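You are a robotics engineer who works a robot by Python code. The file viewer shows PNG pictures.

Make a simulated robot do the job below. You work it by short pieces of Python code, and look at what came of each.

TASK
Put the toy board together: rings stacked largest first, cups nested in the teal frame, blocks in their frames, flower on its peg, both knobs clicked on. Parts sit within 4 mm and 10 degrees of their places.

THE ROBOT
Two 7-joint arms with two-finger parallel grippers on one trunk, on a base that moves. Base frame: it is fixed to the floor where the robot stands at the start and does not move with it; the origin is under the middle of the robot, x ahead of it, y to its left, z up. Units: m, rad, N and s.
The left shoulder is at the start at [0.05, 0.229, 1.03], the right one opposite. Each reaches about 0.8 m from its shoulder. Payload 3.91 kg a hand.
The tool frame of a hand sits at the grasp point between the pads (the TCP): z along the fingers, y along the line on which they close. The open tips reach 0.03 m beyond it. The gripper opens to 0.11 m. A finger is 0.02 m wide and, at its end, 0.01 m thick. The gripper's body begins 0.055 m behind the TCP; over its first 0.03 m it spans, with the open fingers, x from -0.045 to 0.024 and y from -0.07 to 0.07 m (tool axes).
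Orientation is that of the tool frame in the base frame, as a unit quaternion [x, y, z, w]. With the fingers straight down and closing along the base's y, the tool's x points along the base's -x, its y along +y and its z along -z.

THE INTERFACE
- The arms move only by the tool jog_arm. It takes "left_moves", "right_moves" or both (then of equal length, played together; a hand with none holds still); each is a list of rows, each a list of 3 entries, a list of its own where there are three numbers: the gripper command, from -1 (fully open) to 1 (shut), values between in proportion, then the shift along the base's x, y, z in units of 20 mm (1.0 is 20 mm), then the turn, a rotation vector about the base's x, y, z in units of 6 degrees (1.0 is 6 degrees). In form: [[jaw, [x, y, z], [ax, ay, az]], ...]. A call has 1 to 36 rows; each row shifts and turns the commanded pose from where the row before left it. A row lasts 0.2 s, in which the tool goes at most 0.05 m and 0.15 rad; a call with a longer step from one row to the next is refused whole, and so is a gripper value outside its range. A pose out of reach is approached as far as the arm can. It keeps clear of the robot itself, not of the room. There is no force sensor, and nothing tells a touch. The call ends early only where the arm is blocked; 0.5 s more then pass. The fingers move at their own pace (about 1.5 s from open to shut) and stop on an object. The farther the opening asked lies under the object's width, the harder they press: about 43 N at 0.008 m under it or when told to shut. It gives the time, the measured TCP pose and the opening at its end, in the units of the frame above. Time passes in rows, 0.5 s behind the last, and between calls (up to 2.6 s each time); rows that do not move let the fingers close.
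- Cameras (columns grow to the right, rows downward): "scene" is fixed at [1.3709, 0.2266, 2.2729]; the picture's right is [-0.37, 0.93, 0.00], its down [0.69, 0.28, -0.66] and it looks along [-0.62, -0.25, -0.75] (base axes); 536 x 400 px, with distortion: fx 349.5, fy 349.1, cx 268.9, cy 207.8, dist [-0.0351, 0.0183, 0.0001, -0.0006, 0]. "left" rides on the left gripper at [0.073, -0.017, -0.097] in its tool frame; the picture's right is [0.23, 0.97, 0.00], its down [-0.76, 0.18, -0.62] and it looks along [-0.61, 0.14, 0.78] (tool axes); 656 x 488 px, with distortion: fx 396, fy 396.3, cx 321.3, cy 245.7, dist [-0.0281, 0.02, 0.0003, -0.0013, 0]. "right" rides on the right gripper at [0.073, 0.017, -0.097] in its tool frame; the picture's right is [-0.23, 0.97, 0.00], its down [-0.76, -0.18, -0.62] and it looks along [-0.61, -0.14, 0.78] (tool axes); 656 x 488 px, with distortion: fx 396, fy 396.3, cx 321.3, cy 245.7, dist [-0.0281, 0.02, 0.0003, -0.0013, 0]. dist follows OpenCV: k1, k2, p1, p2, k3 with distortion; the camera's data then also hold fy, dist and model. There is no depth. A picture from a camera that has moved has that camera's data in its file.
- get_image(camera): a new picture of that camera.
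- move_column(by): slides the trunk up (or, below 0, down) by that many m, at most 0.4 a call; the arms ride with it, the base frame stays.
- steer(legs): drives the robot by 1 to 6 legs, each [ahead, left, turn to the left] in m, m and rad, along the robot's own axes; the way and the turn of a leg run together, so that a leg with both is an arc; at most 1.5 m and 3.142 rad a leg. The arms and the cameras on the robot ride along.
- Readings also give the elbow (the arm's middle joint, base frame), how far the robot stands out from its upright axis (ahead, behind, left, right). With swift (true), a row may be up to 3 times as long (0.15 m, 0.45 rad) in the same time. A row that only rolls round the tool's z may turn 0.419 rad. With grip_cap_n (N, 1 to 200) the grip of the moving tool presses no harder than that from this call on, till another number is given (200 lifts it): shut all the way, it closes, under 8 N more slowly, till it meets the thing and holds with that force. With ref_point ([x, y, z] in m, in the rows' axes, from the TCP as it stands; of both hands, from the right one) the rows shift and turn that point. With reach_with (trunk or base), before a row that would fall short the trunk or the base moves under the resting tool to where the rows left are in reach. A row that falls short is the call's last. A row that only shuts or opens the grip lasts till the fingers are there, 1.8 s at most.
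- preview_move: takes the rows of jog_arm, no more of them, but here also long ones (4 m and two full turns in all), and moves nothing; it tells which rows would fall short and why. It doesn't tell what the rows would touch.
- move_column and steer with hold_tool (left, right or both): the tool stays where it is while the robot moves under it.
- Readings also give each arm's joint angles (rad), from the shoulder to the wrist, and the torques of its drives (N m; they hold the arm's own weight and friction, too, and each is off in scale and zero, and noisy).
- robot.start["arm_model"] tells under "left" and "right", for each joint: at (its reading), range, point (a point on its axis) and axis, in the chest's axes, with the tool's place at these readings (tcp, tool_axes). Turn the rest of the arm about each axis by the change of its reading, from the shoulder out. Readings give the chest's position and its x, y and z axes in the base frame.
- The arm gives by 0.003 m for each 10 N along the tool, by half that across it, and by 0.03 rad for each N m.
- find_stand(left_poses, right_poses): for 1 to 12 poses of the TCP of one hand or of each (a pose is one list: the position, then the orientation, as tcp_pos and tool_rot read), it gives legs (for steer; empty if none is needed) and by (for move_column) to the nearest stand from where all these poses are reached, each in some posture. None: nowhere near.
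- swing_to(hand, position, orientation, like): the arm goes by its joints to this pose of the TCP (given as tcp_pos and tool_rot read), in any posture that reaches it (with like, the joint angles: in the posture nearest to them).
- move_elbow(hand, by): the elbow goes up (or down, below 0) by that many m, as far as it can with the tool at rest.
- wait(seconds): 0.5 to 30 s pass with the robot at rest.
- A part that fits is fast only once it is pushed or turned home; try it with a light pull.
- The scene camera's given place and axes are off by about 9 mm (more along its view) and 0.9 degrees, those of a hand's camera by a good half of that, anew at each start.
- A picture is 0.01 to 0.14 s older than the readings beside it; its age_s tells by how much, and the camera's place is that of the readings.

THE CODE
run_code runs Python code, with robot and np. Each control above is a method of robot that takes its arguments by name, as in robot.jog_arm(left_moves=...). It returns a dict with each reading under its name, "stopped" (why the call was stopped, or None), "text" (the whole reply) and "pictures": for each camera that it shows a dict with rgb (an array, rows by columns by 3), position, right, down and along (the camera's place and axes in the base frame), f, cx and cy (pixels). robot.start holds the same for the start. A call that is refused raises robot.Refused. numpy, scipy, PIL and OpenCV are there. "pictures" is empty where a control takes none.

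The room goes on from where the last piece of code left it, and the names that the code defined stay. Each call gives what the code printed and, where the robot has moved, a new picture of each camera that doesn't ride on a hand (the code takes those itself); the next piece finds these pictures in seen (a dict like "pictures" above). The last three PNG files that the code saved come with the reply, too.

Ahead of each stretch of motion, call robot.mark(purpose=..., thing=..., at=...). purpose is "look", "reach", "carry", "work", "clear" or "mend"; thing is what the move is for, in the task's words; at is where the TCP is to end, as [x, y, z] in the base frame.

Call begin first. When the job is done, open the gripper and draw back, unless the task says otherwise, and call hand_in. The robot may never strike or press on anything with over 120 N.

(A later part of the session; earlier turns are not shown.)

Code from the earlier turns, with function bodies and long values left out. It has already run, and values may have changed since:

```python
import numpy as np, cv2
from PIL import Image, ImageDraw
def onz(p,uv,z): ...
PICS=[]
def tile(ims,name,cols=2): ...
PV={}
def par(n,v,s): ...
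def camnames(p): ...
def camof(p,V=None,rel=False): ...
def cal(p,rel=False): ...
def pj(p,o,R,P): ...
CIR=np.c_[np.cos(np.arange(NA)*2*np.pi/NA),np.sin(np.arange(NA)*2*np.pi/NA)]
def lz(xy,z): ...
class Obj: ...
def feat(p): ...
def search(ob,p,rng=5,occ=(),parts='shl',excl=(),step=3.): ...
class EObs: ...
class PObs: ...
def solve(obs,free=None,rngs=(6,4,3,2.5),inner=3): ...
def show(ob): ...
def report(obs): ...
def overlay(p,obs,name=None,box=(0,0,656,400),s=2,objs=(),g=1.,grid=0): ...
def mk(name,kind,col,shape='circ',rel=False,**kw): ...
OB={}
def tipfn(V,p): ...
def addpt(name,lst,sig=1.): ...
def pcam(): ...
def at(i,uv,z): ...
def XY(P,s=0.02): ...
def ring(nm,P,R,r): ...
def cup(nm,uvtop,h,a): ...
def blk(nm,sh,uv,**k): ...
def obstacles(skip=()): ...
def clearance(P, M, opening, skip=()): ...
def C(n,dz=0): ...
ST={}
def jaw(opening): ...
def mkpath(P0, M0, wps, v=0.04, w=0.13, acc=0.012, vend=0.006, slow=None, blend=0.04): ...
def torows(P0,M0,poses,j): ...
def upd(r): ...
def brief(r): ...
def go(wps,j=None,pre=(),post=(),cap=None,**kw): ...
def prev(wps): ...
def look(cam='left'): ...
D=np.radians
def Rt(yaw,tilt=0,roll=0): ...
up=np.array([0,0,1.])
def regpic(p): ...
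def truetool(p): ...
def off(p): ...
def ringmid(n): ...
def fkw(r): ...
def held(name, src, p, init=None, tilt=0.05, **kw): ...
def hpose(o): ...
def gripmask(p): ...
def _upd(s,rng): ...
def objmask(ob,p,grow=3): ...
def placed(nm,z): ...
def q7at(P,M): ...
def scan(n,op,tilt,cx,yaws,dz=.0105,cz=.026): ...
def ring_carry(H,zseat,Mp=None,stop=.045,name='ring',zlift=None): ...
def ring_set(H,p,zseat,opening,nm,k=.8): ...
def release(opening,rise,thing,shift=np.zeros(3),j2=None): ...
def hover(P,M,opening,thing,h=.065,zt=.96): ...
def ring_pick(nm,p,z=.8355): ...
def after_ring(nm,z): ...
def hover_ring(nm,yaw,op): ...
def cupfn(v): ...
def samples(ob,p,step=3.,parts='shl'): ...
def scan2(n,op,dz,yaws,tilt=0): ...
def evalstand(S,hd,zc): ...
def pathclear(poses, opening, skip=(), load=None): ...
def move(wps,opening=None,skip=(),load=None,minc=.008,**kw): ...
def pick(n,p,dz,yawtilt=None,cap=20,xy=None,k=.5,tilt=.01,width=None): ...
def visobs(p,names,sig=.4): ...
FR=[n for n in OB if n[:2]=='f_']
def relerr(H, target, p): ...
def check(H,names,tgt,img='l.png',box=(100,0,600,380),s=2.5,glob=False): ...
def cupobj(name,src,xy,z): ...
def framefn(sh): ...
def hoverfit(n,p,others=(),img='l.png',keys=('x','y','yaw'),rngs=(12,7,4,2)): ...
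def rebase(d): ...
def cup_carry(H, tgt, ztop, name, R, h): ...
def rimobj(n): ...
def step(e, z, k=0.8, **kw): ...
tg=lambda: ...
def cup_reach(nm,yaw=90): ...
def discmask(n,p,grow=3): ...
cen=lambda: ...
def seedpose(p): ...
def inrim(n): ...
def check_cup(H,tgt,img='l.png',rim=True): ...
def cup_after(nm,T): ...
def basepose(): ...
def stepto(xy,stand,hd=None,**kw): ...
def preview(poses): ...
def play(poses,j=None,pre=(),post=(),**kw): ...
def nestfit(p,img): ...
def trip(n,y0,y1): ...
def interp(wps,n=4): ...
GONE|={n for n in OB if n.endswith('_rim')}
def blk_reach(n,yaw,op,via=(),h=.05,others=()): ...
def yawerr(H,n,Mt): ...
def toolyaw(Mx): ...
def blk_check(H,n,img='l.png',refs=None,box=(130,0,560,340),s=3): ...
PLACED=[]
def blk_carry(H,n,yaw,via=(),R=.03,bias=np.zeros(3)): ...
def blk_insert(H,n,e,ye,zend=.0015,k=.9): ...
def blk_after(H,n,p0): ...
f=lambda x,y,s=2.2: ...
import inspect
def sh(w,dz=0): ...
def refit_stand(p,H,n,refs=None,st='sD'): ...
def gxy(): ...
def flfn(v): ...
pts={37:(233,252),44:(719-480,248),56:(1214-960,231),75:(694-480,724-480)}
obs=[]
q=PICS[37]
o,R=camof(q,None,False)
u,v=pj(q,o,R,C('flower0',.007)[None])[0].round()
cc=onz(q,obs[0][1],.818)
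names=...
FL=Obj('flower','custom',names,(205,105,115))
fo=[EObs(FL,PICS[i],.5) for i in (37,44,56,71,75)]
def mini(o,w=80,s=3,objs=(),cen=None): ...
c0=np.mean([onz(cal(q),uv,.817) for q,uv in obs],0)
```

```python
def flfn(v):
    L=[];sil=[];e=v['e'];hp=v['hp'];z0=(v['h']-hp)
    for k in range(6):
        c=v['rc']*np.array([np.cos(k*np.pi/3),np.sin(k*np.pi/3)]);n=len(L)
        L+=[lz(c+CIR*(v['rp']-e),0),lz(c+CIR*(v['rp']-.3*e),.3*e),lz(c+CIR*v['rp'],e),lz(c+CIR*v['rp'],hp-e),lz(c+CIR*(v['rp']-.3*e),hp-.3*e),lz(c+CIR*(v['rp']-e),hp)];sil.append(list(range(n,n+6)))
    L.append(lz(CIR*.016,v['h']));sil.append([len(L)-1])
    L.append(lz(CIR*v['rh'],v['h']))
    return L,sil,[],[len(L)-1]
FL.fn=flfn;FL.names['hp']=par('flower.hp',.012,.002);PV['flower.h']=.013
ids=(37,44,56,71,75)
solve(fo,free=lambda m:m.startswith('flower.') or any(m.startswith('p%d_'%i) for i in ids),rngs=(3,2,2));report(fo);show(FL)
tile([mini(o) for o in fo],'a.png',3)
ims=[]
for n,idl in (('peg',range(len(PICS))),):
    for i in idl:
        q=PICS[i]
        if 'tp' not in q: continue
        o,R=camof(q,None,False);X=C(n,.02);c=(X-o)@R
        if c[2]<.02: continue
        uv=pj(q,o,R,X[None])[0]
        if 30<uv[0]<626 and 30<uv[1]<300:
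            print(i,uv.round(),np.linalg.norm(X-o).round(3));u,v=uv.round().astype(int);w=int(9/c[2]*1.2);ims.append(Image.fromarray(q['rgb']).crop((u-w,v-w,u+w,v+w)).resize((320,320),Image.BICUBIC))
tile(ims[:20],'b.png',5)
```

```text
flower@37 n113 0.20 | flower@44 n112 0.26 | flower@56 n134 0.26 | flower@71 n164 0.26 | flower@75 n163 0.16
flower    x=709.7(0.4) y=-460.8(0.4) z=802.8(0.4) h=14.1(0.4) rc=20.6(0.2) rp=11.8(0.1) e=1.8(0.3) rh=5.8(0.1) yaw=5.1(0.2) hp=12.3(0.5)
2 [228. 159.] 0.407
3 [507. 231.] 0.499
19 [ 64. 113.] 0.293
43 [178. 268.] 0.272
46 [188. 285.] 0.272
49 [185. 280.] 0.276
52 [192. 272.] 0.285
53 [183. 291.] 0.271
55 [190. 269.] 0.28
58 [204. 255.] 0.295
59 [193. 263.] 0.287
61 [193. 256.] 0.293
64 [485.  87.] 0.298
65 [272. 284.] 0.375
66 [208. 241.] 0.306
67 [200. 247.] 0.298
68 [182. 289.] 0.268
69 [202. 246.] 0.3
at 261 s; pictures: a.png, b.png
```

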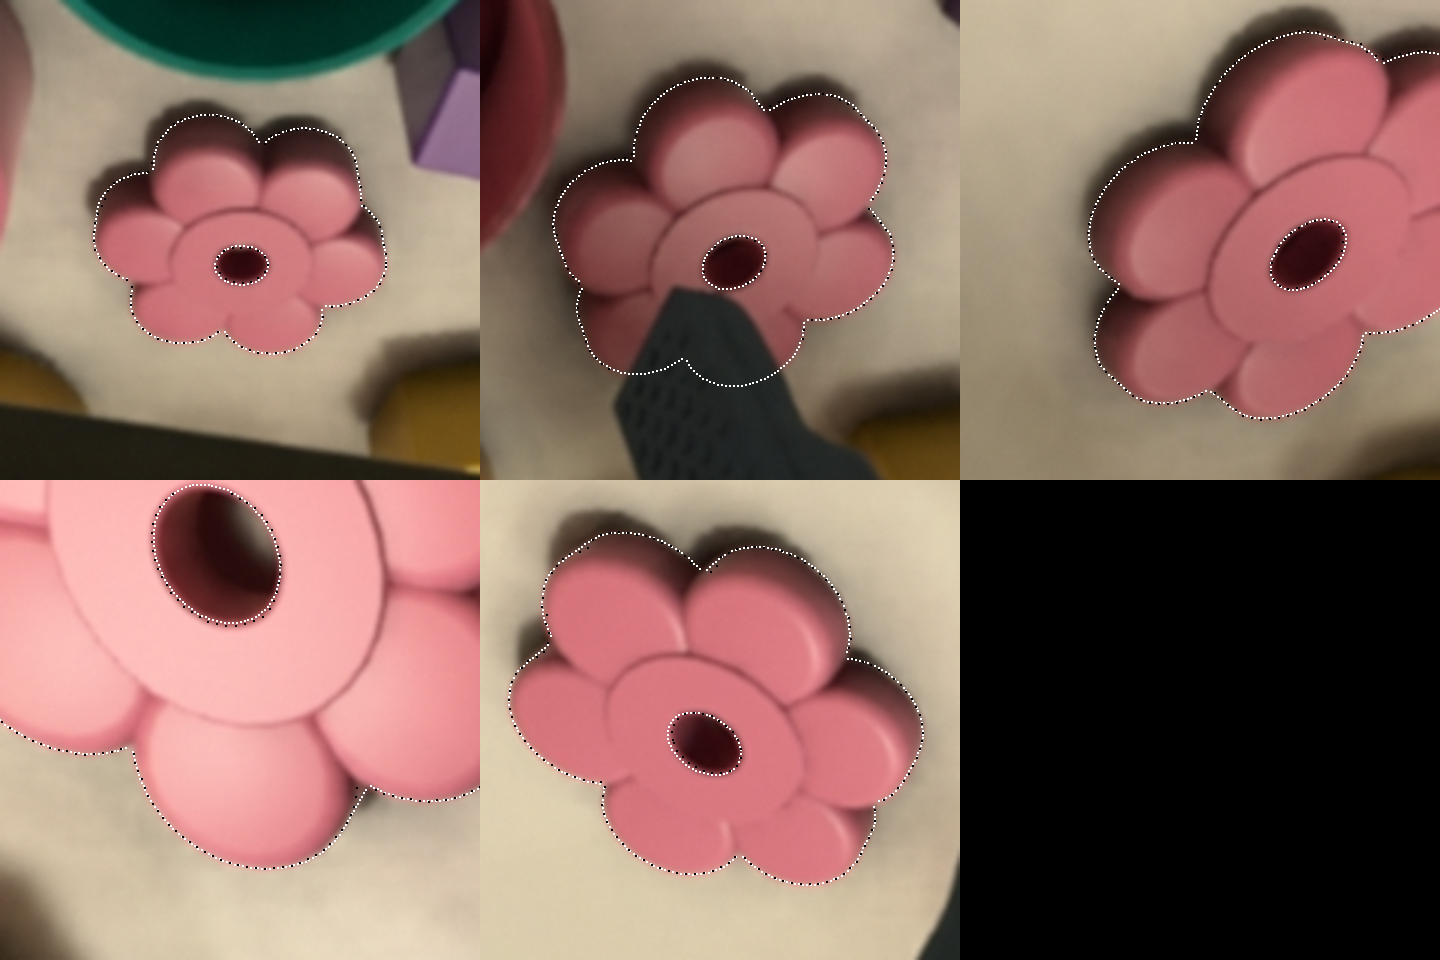

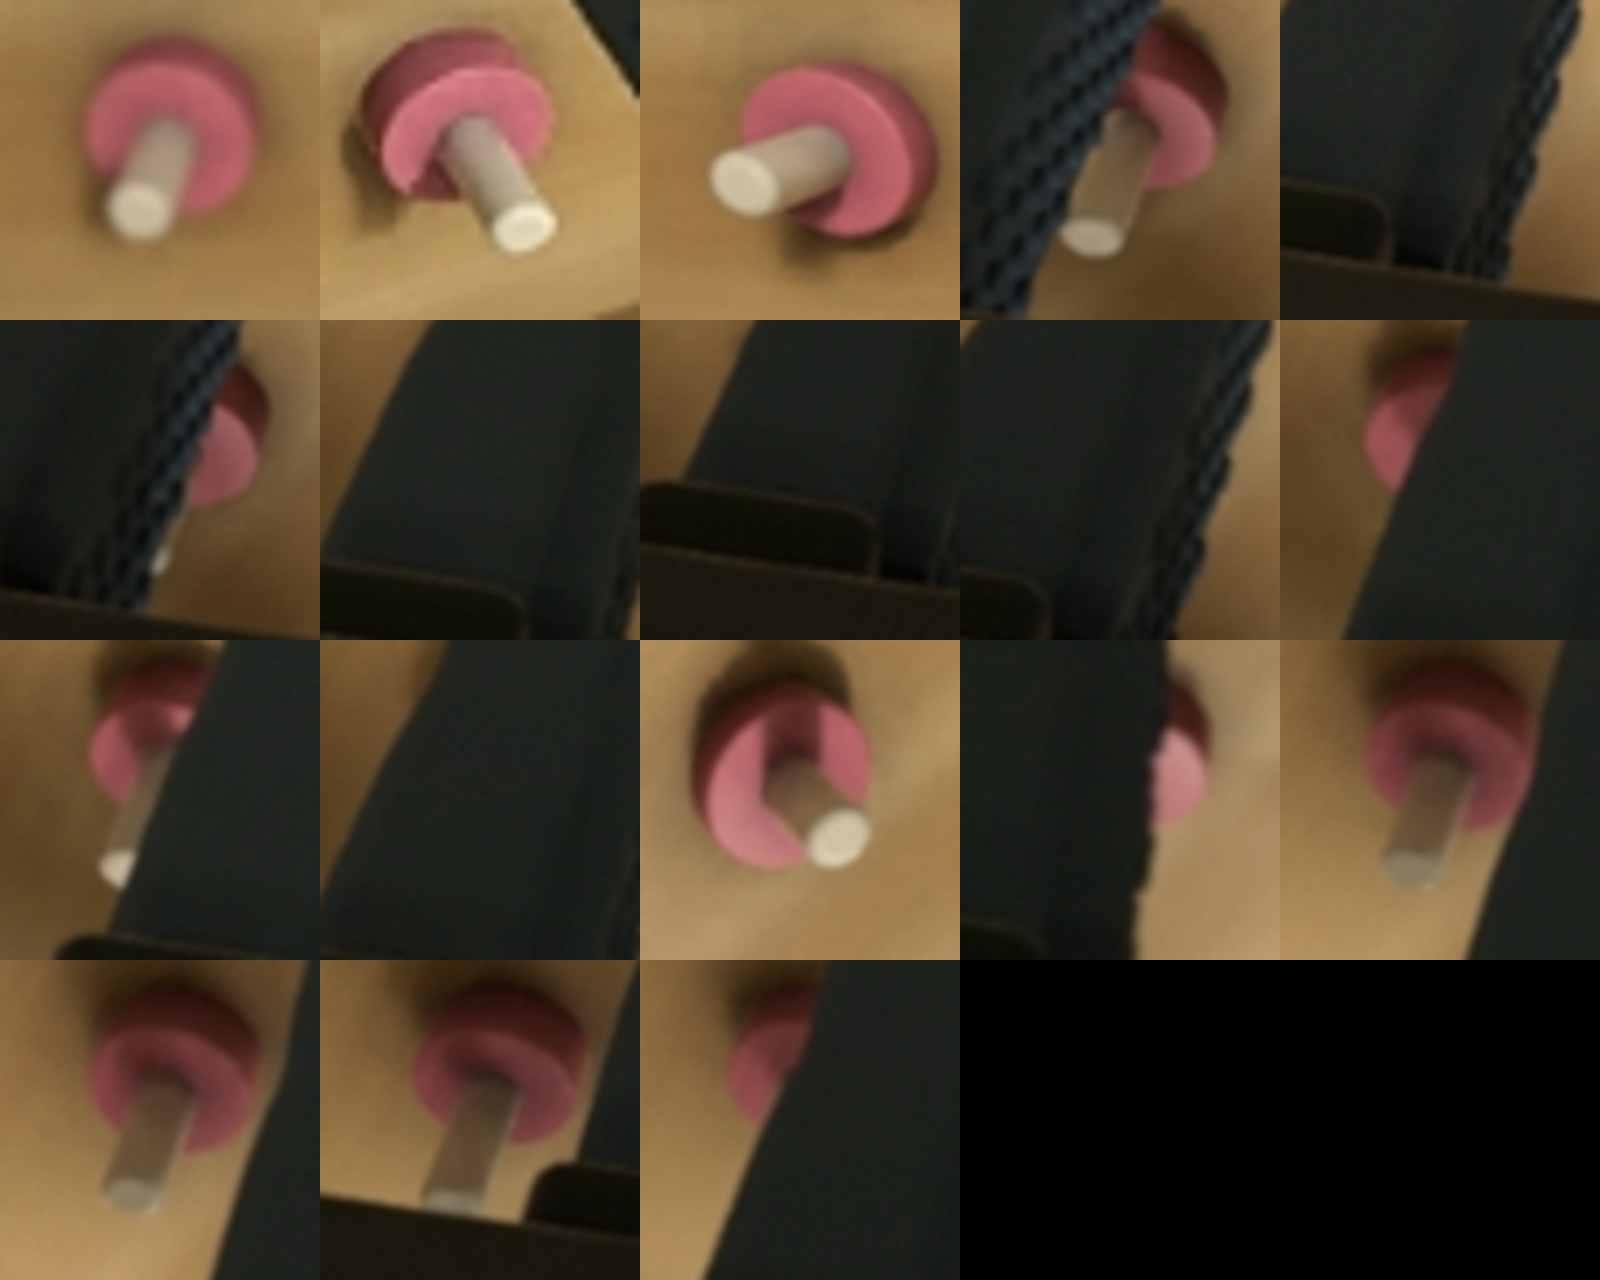

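```python
Mx=Rt(np.degrees(PV['flower.yaw'])+60);P=C('flower',.033);robot.mark(purpose='reach',thing='flower',at=P.tolist())
move([(np.array([.615,-.63,.92]),Mx),(np.r_[P[:2]+[-.01,-.018],.908],Mx),(P+up*.042,Mx)],.077,blend=[.08,.03],minc=.015)
p=look();seedpose(p);new=hoverfit('flower',p,[],rngs=(10,6,3,2))
```

```text
clear (0.0235, 's_orange', 4, 13)
t 264.6 stopped None tcp [ 0.7088 -0.4616  0.8775] err mm [-0.9 -0.8 -0.3] deg [-0.16  0.03  0.04] open 0.0768 q [1.517, 1.798, -1.379, 2.18, -1.478, 1.676, -0.922] tq [3.83, 0.55, 4.26, -1.23, -0.25, -0.2, -0.1] elbow [0.5517, -0.2046, 1.0352] chest [0.2094, -0.6161, 1.0275]
pic 102 tcp [ 0.708  -0.4603  0.878 ]
flower@102 n189 0.42
flower    x=709.1(0.1) y=-460.1(0.1) z=802.8(0.4) h=14.1(0.4) rc=20.6(0.2) rp=11.8(0.1) e=1.8(0.3) rh=5.8(0.1) yaw=4.9(0.4) hp=12.3(0.5)
off [ 0.0002 -0.0007  0.0001]
at 265 s; pictures: scene, l.png
```

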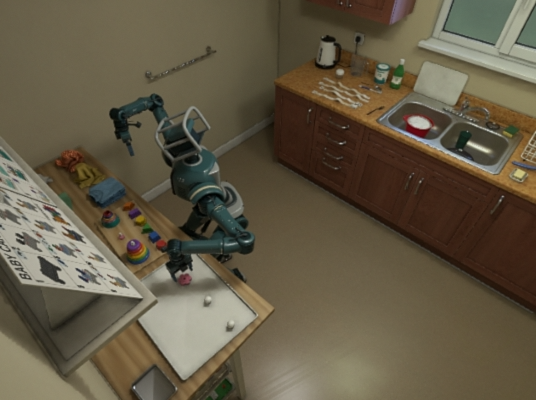

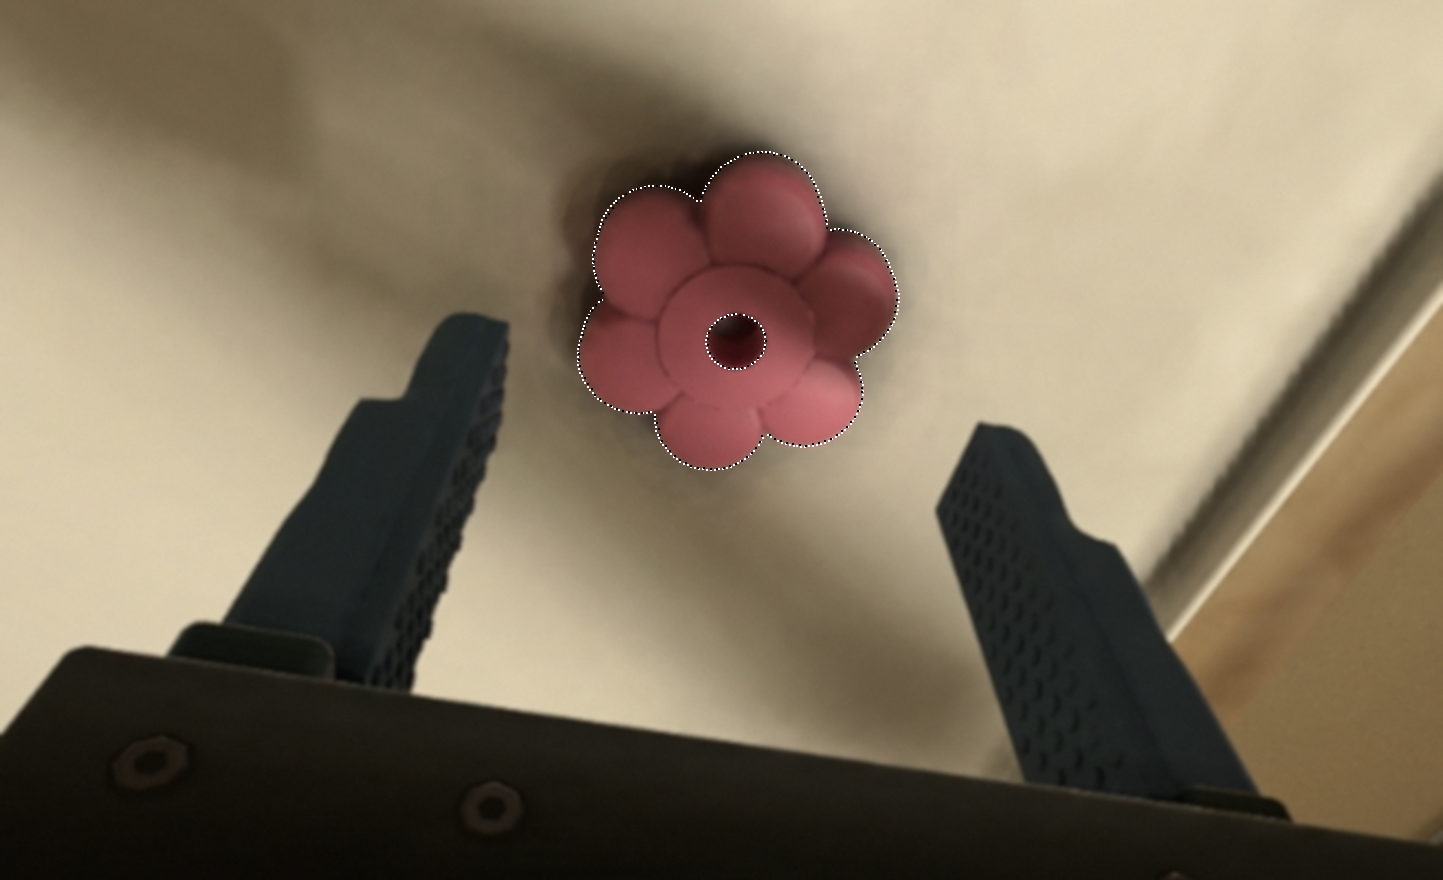

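```python
ph=p
H=pick('flower',p,.0037,width=.059,tilt=.004);HF=H;pg=PICS[-1];print(hpose(H)[0],pg['meas'][0],pg['tp'][0])
```

```text
clear (0.0816, 'rim', 3, 4)
t 267.6 stopped None tcp [ 0.707  -0.4605  0.8366] err mm [-2.2 -0.1  0.7] deg [-0.16  0.03  0.04] open 0.0581 q [1.438, 1.81, -1.466, 2.197, -1.557, 1.531, -0.922] tq [3.85, 1.92, 4.19, -0.92, -0.22, -0.26, -0.09] elbow [0.5511, -0.2056, 1.0381] chest [0.2094, -0.6161, 1.0275]
pic 103 tcp [ 0.7069 -0.4617  0.8368]
hflower   x=1.7(0.2) y=-0.2(0.1) z=-34.1(0.4) h=14.1(0.4) rc=20.6(0.2) rp=11.8(0.1) e=1.8(0.3) rh=5.8(0.1) yaw=-61.0(0.3) hp=12.3(0.5) rx=-0.0(0.2) ry=-0.3(0.2)
hflower@103 n168 0.35
[-0.0017 -0.0002  0.0341] [ 0.707  -0.4605  0.8366] [ 0.7069 -0.4617  0.8368]
at 268 s; pictures: scene, r.png
```

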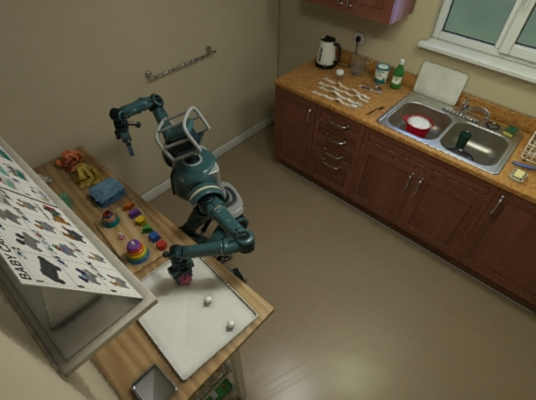

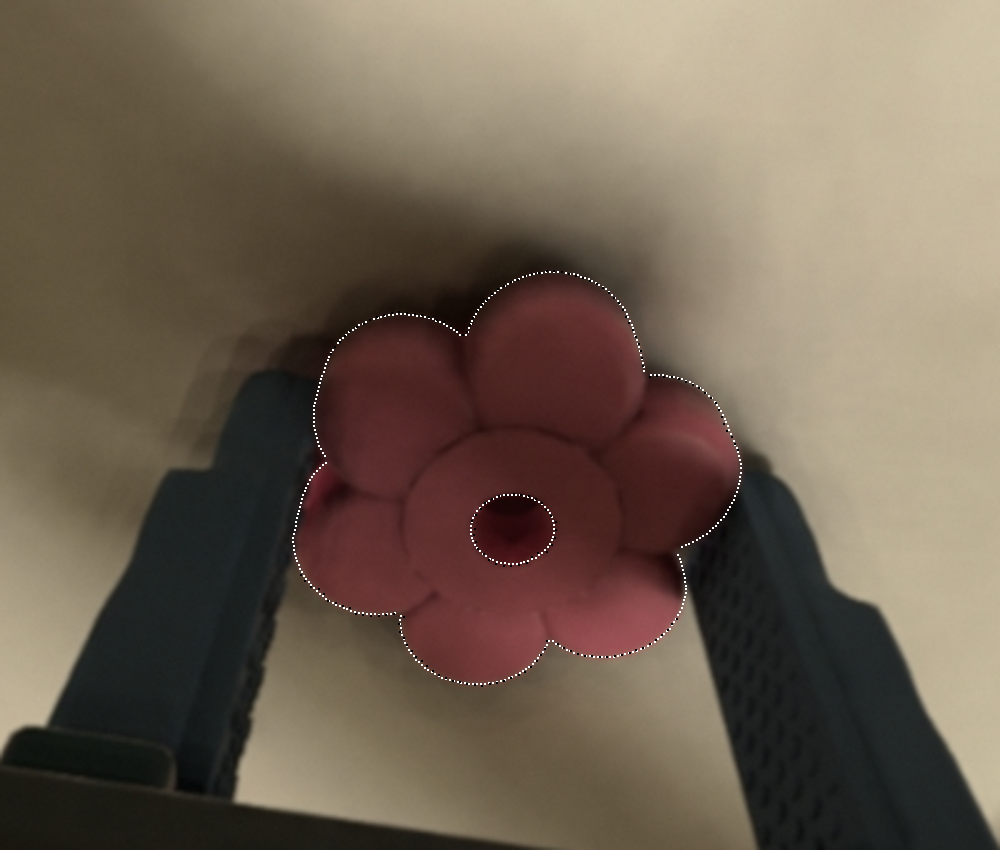

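```python
b,Rb=hpose(H);M1=Rt(93);R_=M1@Rb;d=(np.degrees(np.arctan2(R_[1,0],R_[0,0]))+26.9+30)%60-30;M1=Rt(93-d);print(93-d)
ptop=C('peg',PV['peg.h2']);Pc=ptop-M1@b;cd=M1@np.array([.956,-.292,0])
robot.mark(purpose='carry',thing='flower',at=(Pc-up*.0255).tolist())
Ps=Pc-cd*.035+up*.012
move([(np.r_[ST['P'][:2],.905],ST['M']),(np.array([.605,-.63,.915]),Rt(80)),(np.array([.572,-.76,.912]),Rt(90)),(Ps,M1)],load=(.033,b[2]-.014,b[2]),blend=[.04,.08,.06],slow=(.02,.012),minc=.008)
p=look();seedpose(p);ho=[EObs(H,p,.5)];solve(ho,free=lambda m:m.startswith(H.name),rngs=(3,2),inner=2);show(H)
def maskfor(p,H):
    p['xm']=objmask(H,p)
    for m in PLACED:
        if len(samples(OB[m],p,50,'')[1]): p['xm']=p['xm']|objmask(OB[m],p,4)
maskfor(p,H)
new=visobs(p,[f for f in FR if f!='f_teal']+['peg'],.5)
solve(new,free=lambda m:m.startswith('p%d_'%p['id']),rngs=(7,4,2));report(ho+new)
print('dpose',(np.array([PV[m] for m in camnames(p)[6:12]])*1000).round(1),'rel',(relerr(H,ptop,p)*1000).round(1),'off',off(p)*1000)
overlay(p,new+ho,'l.png',box=(100,0,656,340),s=2.7);p1=p;new1=new
```

```text
94.09247563150595
clear (0.012, 'peg', 15, 16)
t 271.3 stopped None tcp [ 0.6026 -0.8602  0.8949] err mm [-1.2 -1.  -1.2] deg [ 0.01 -0.32 -0.12] open 0.0581 q [1.595, 0.426, -1.438, 1.656, -1.539, 1.712, 0.429] tq [14.97, 0.79, 5.29, -0.81, -0.3, -0.3, -0.1] elbow [0.6891, -0.5718, 1.0438] chest [0.2095, -0.617, 1.0329]
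pic 104 tcp [ 0.6025 -0.86    0.8955]
hflower   x=1.8(0.2) y=-0.2(0.1) z=-34.1(0.3) h=14.1(0.4) rc=20.6(0.2) rp=11.8(0.1) e=1.8(0.3) rh=5.8(0.1) yaw=-60.8(0.3) hp=12.3(0.5) rx=-0.0(0.2) ry=-0.3(0.2)
hflower@104 n164 0.24 | f_blue@104 n0 0.00 | f_green@104 n22 0.33 | f_yellow@104 n47 1.46 | f_purple@104 n23 0.54 | peg@104 n75 3.44
dpose [ 0.7 -0.3 -1.5  0.2 -0.7 -1.8] rel [-12.   32.5   9.9] off [-0.4195  0.2427  2.132 ]
at 271 s; pictures: scene, l.png
```

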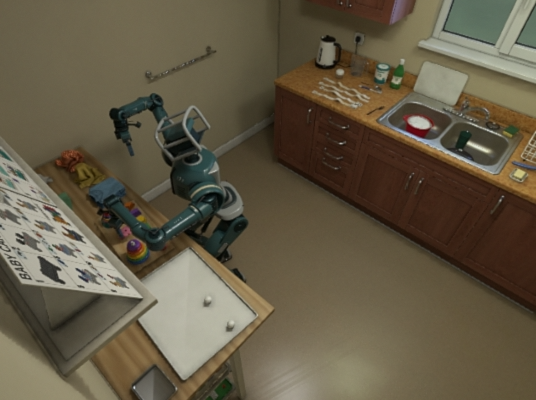

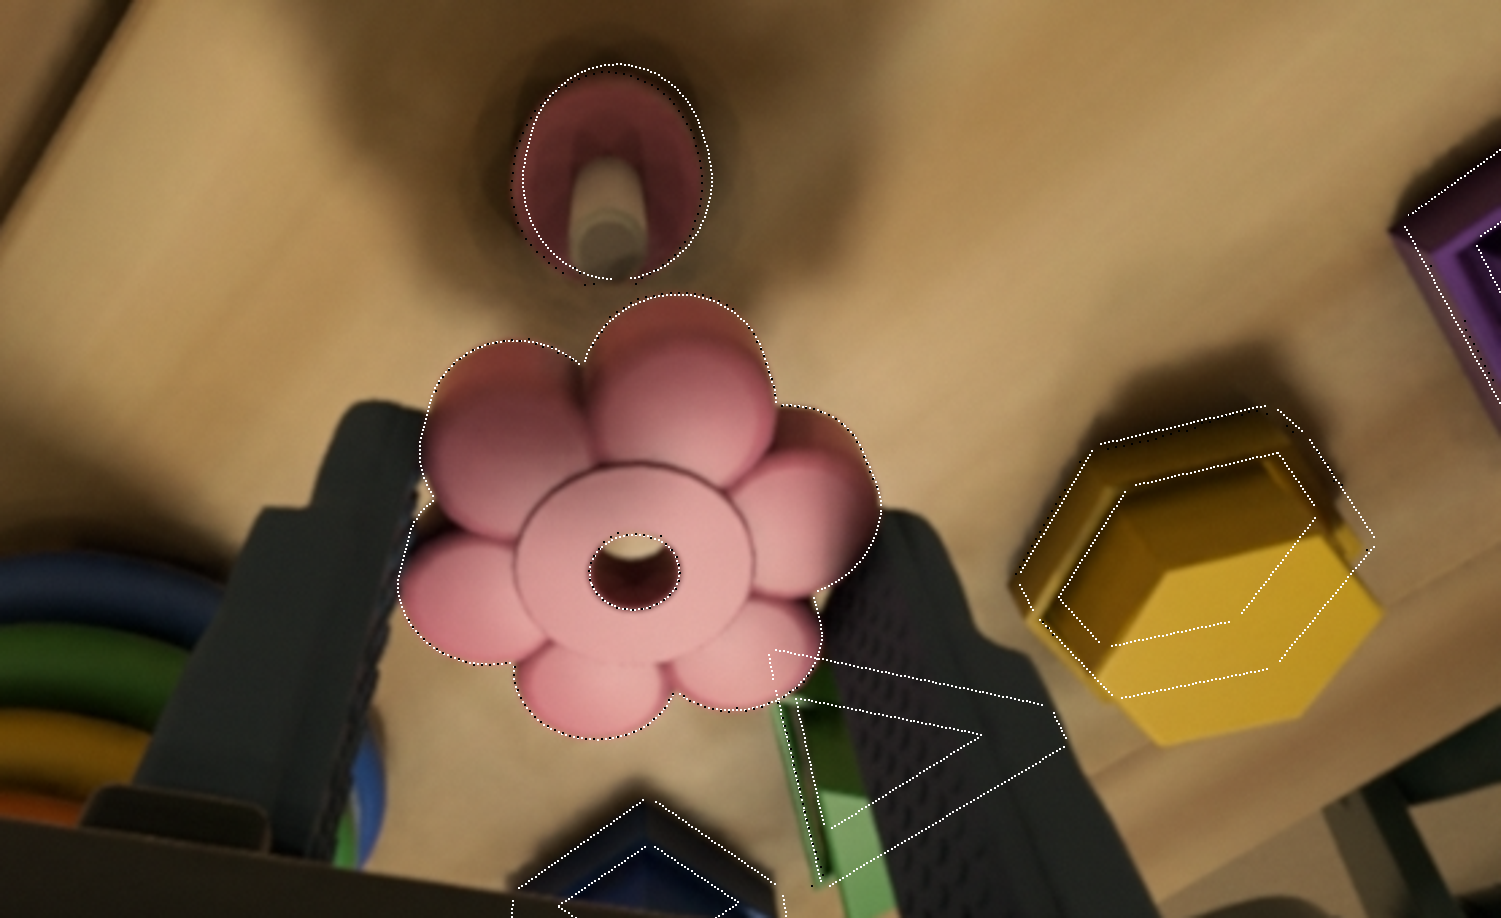

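```python
def peg2fn(v):
    e=v['e']
    return [lz(CIR*v['r0'],0),lz(CIR*v['r0'],v['h']),lz(CIR*v['r2'],v['h']),lz(CIR*v['r2'],v['h2']-e),lz(CIR*(v['r2']-e),v['h2'])],[[0,1],[2,3,4]],[],[]
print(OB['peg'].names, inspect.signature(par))
PG=Obj('peg2','custom',dict(x='peg.x',y='peg.y',z='zb',r0='peg.r0',r2='peg.r2',h='peg.h',h2='peg.h2',e=par('peg.e',.001,.0001)),(110,50,50));PG.fn=peg2fn;OB['peg2']=PG;GONE.add('peg2')
box=(290,10,370,120)
im=np.clip((p['rgb'].astype(float)/255)**.6*360,0,255).astype(np.uint8)
Image.fromarray(im).crop(box).resize((800,1100),Image.BICUBIC).save('a.png')
# only the peg, loose prior
for i,n in enumerate(camnames(p)[6:12]): par(n,0,.002 if i<2 else (.0005 if i==2 else .001))
po=[EObs(OB['peg'],p,.4)];solve(po,free=lambda m:m.startswith('p104_'),rngs=(7,4,2));report(po)
print('dpose',(np.array([PV[m] for m in camnames(p)[6:12]])*1000).round(1))
new=visobs(p,['f_green','f_yellow','f_purple'],.5);solve(po+new,free=lambda m:m.startswith('p104_'),rngs=(3,2,2));report(po+new)
print('dpose',(np.array([PV[m] for m in camnames(p)[6:12]])*1000).round(1),'rel',(relerr(H,ptop,p)*1000).round(1))
overlay(p,po+new,'l.png',box=(100,0,656,340),s=2.7,objs=[OB['f_blue'],OB['p_yellow'],OB['s_blue'],OB['s_green']])
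```

```text
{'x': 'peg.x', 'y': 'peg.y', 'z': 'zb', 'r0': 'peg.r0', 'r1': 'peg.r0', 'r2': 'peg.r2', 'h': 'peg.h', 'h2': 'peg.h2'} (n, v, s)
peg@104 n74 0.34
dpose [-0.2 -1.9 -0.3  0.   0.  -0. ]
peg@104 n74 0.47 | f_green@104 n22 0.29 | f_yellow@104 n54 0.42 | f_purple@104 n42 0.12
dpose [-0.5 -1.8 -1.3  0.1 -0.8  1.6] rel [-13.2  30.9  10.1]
at 271 s; pictures: a.png, l.png
```

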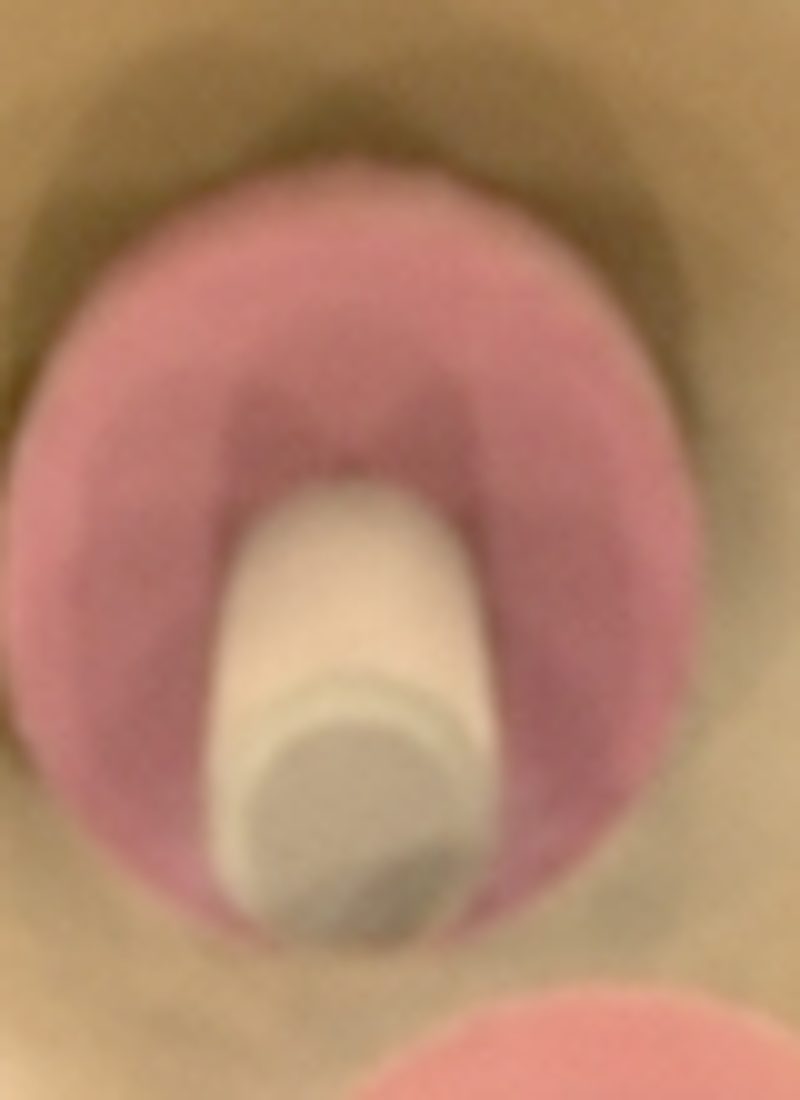

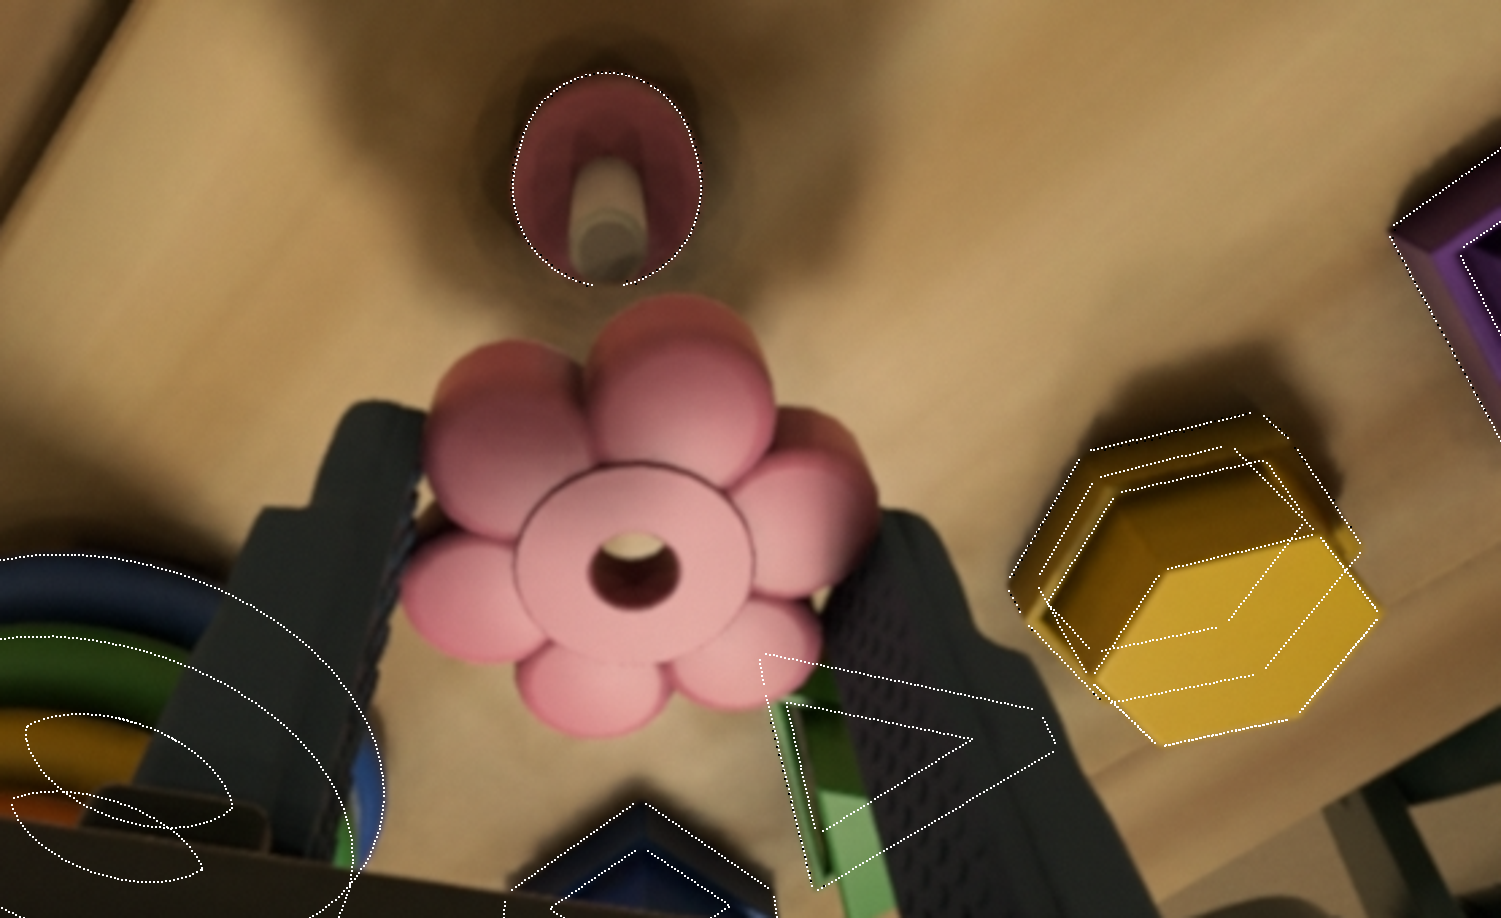

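```python
o,R=camof(p,None,False);print(pj(p,o,R,ptop[None]), 'seen (325.0,93.0)')
X=onz(cal(p),np.array([325.0,93.0]),ptop[2]);print((X-ptop)*1000)
PV['peg.r2']=.0049
# fold the common offset into the stand, and remember the height bias
PV['sD_0']+=-.0005;PV['sD_1']+=-.0018
def seed2(p,dz=-.0009,s=.0007):
    d=(p['meas'][0]+[.0003,0,0]-p['tp'][0])/2+[0,0,dz]
    for i,n in enumerate(camnames(p)[6:12]): par(n,d[i] if i<3 else 0,s if i<3 else .0012)
seed2(p);solve(po+new,free=lambda m:m.startswith('p104_'),rngs=(3,2,2));report(po+new)
e=relerr(H,ptop,p);print('dpose',(np.array([PV[m] for m in camnames(p)[6:12]])*1000).round(1),'rel',(e*1000).round(1),'off',(off(p)*1000).round(1))
X=onz(cal(p),np.array([325.0,93.0]),ptop[2]);print((X-ptop)*1000)
print(ST['P'],ST['mP'],p['tp'][0])
```

```text
[[324.5288  91.6103]] seen (325.0,93.0)
[-0.2969  0.4007  0.    ]
peg@104 n72 0.42 | f_green@104 n23 0.30 | f_yellow@104 n52 0.40 | f_purple@104 n42 0.19
dpose [-0.   0.  -1.6 -0.1 -0.4  2. ] rel [-13.3  31.    9.8] off [0.8 1.7 2.2]
[-0.2989  0.3616  0.    ]
[ 0.6038 -0.8592  0.8961] [ 0.6026 -0.8602  0.8949] [ 0.6025 -0.86    0.8955]
at 271 s; pictures: none, as the robot has not moved
```

```python
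Pn=ST['P']-e+[-.0002,.0002,.004]
go([(Pn+up*.003,ST['M']),(Pn,ST['M'])],v=.015,vend=.003,blend=.003)
def fl_check(tgt,img='l.png',refs=('f_green','f_yellow','f_purple','f_blue')):
    p=look();seed2(p,dz=-.0012);ho=[EObs(H,p,.5)];solve(ho,free=lambda m:m.startswith(H.name),rngs=(3,2),inner=2)
    maskfor(p,H);new=visobs(p,refs,.5)
    solve(new,free=lambda m:m.startswith('p%d_'%p['id']),rngs=(5,3,2));report(ho+new)
    e=relerr(H,tgt,p);print('dpose',(np.array([PV[m] for m in camnames(p)[6:12]])*1000).round(1),'rel',(e*1000).round(1),'off',(off(p)*1000).round(1),'inhand',(hpose(H)[0]*1000).round(2))
    overlay(p,new+ho,img,box=(130,0,656,320),s=2.9,objs=[OB['peg']]);return p,e
p,e=fl_check(ptop)
im=np.clip((p['rgb'].astype(float)/255)**.6*330,0,255).astype(np.uint8)
Image.fromarray(im).crop((270,90,390,240)).resize((960,1200),Image.BICUBIC).save('a.png')
```

```text
t 272.5 stopped None tcp [ 0.6162 -0.8914  0.8914] err mm [-0.7 -1.4  1.1] deg [-0.07 -0.25 -0.12] open 0.0581 q [1.595, 0.344, -1.45, 1.494, -1.56, 1.7, 0.349] tq [15.72, 0.23, 5.23, -0.26, -0.32, -0.25, -0.02] elbow [0.681, -0.6003, 1.041] chest [0.2095, -0.6171, 1.0329]
pic 105 tcp [ 0.6161 -0.8909  0.8908]
hflower@105 n165 0.29 | f_green@105 n19 0.24 | f_yellow@105 n36 0.56 | f_purple@105 n52 0.40
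dpose [ 0.9  0.5 -0.5  0.7 -0.3  0.1] rel [1.2 0.5 6.2] off [-0.6  1.4  0. ] inhand [-1.76 -0.18 34.06]
at 272 s; pictures: scene, l.png, a.png
```

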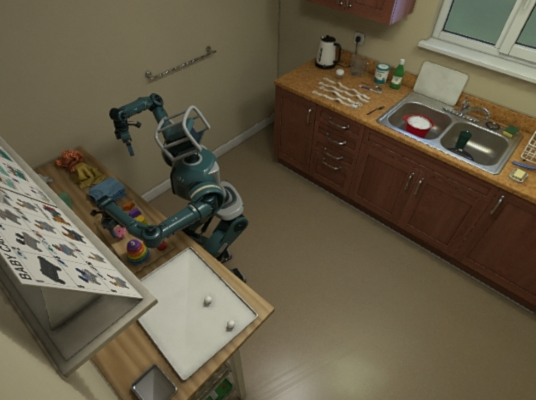

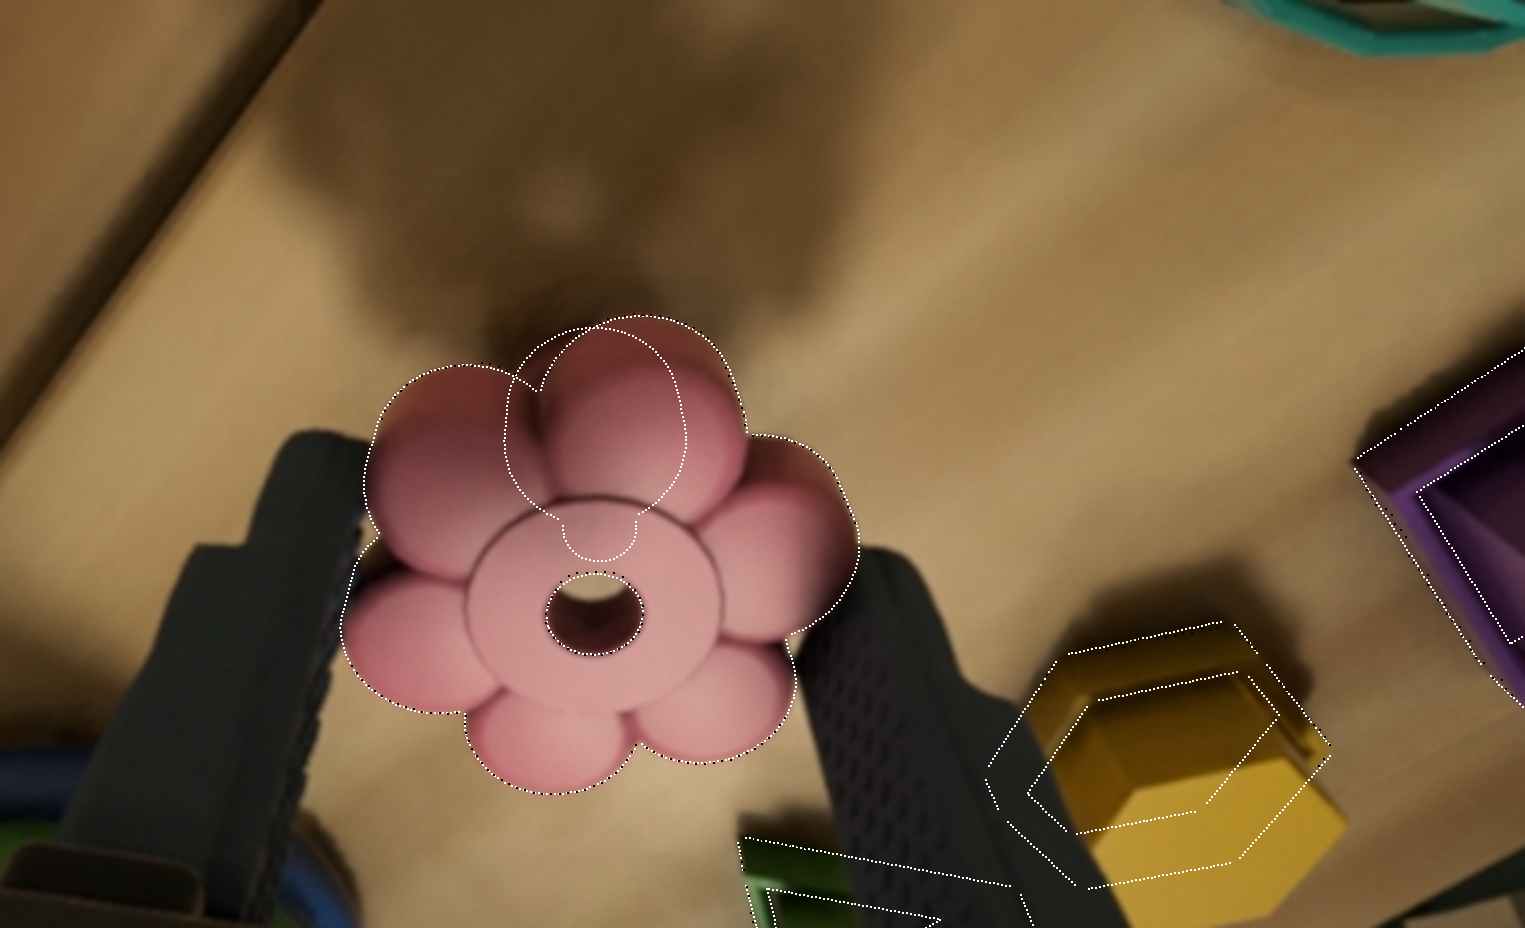

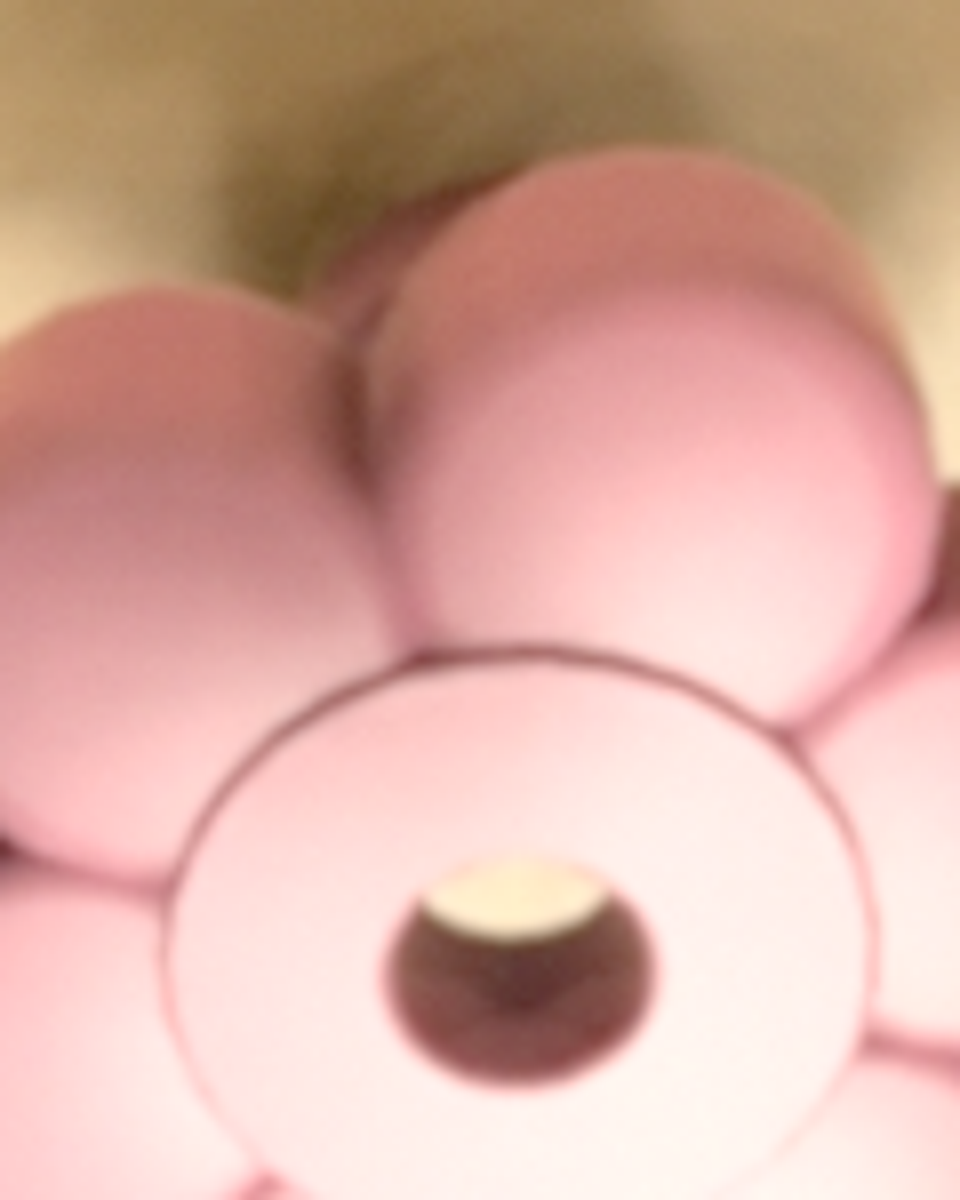

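```python
step(e,-.004,k=.6,v=.005,vend=.003)
p,e=fl_check(ptop)
im=np.clip((p['rgb'].astype(float)/255)**.8*300,0,255).astype(np.uint8)
Image.fromarray(im).crop((300,170,370,240)).resize((700,700),Image.BICUBIC).save('a.png')
```

```text
t 273.5 stopped None tcp [ 0.6153 -0.8916  0.8806] err mm [-0.9 -1.3  0.5] deg [-0.07 -0.41  0.04] open 0.0581 q [1.581, 0.342, -1.461, 1.499, -1.576, 1.684, 0.354] tq [15.16, -0.4, 4.95, -0.52, 0.1, -0.1, -0.13] elbow [0.6759, -0.5993, 1.0375] chest [0.2097, -0.6173, 1.0328]
pic 106 tcp [ 0.6152 -0.8923  0.8799]
hflower@106 n167 0.26 | f_green@106 n21 0.37 | f_yellow@106 n37 0.48 | f_purple@106 n33 0.36
dpose [-0.1  1.1  0.1  0.9  0.   0.2] rel [-0.6 -0.5 -3.9] off [0.6 1.9 0.1] inhand [-1.54 -0.26 33.85]
at 273 s; pictures: scene, l.png, a.png
```

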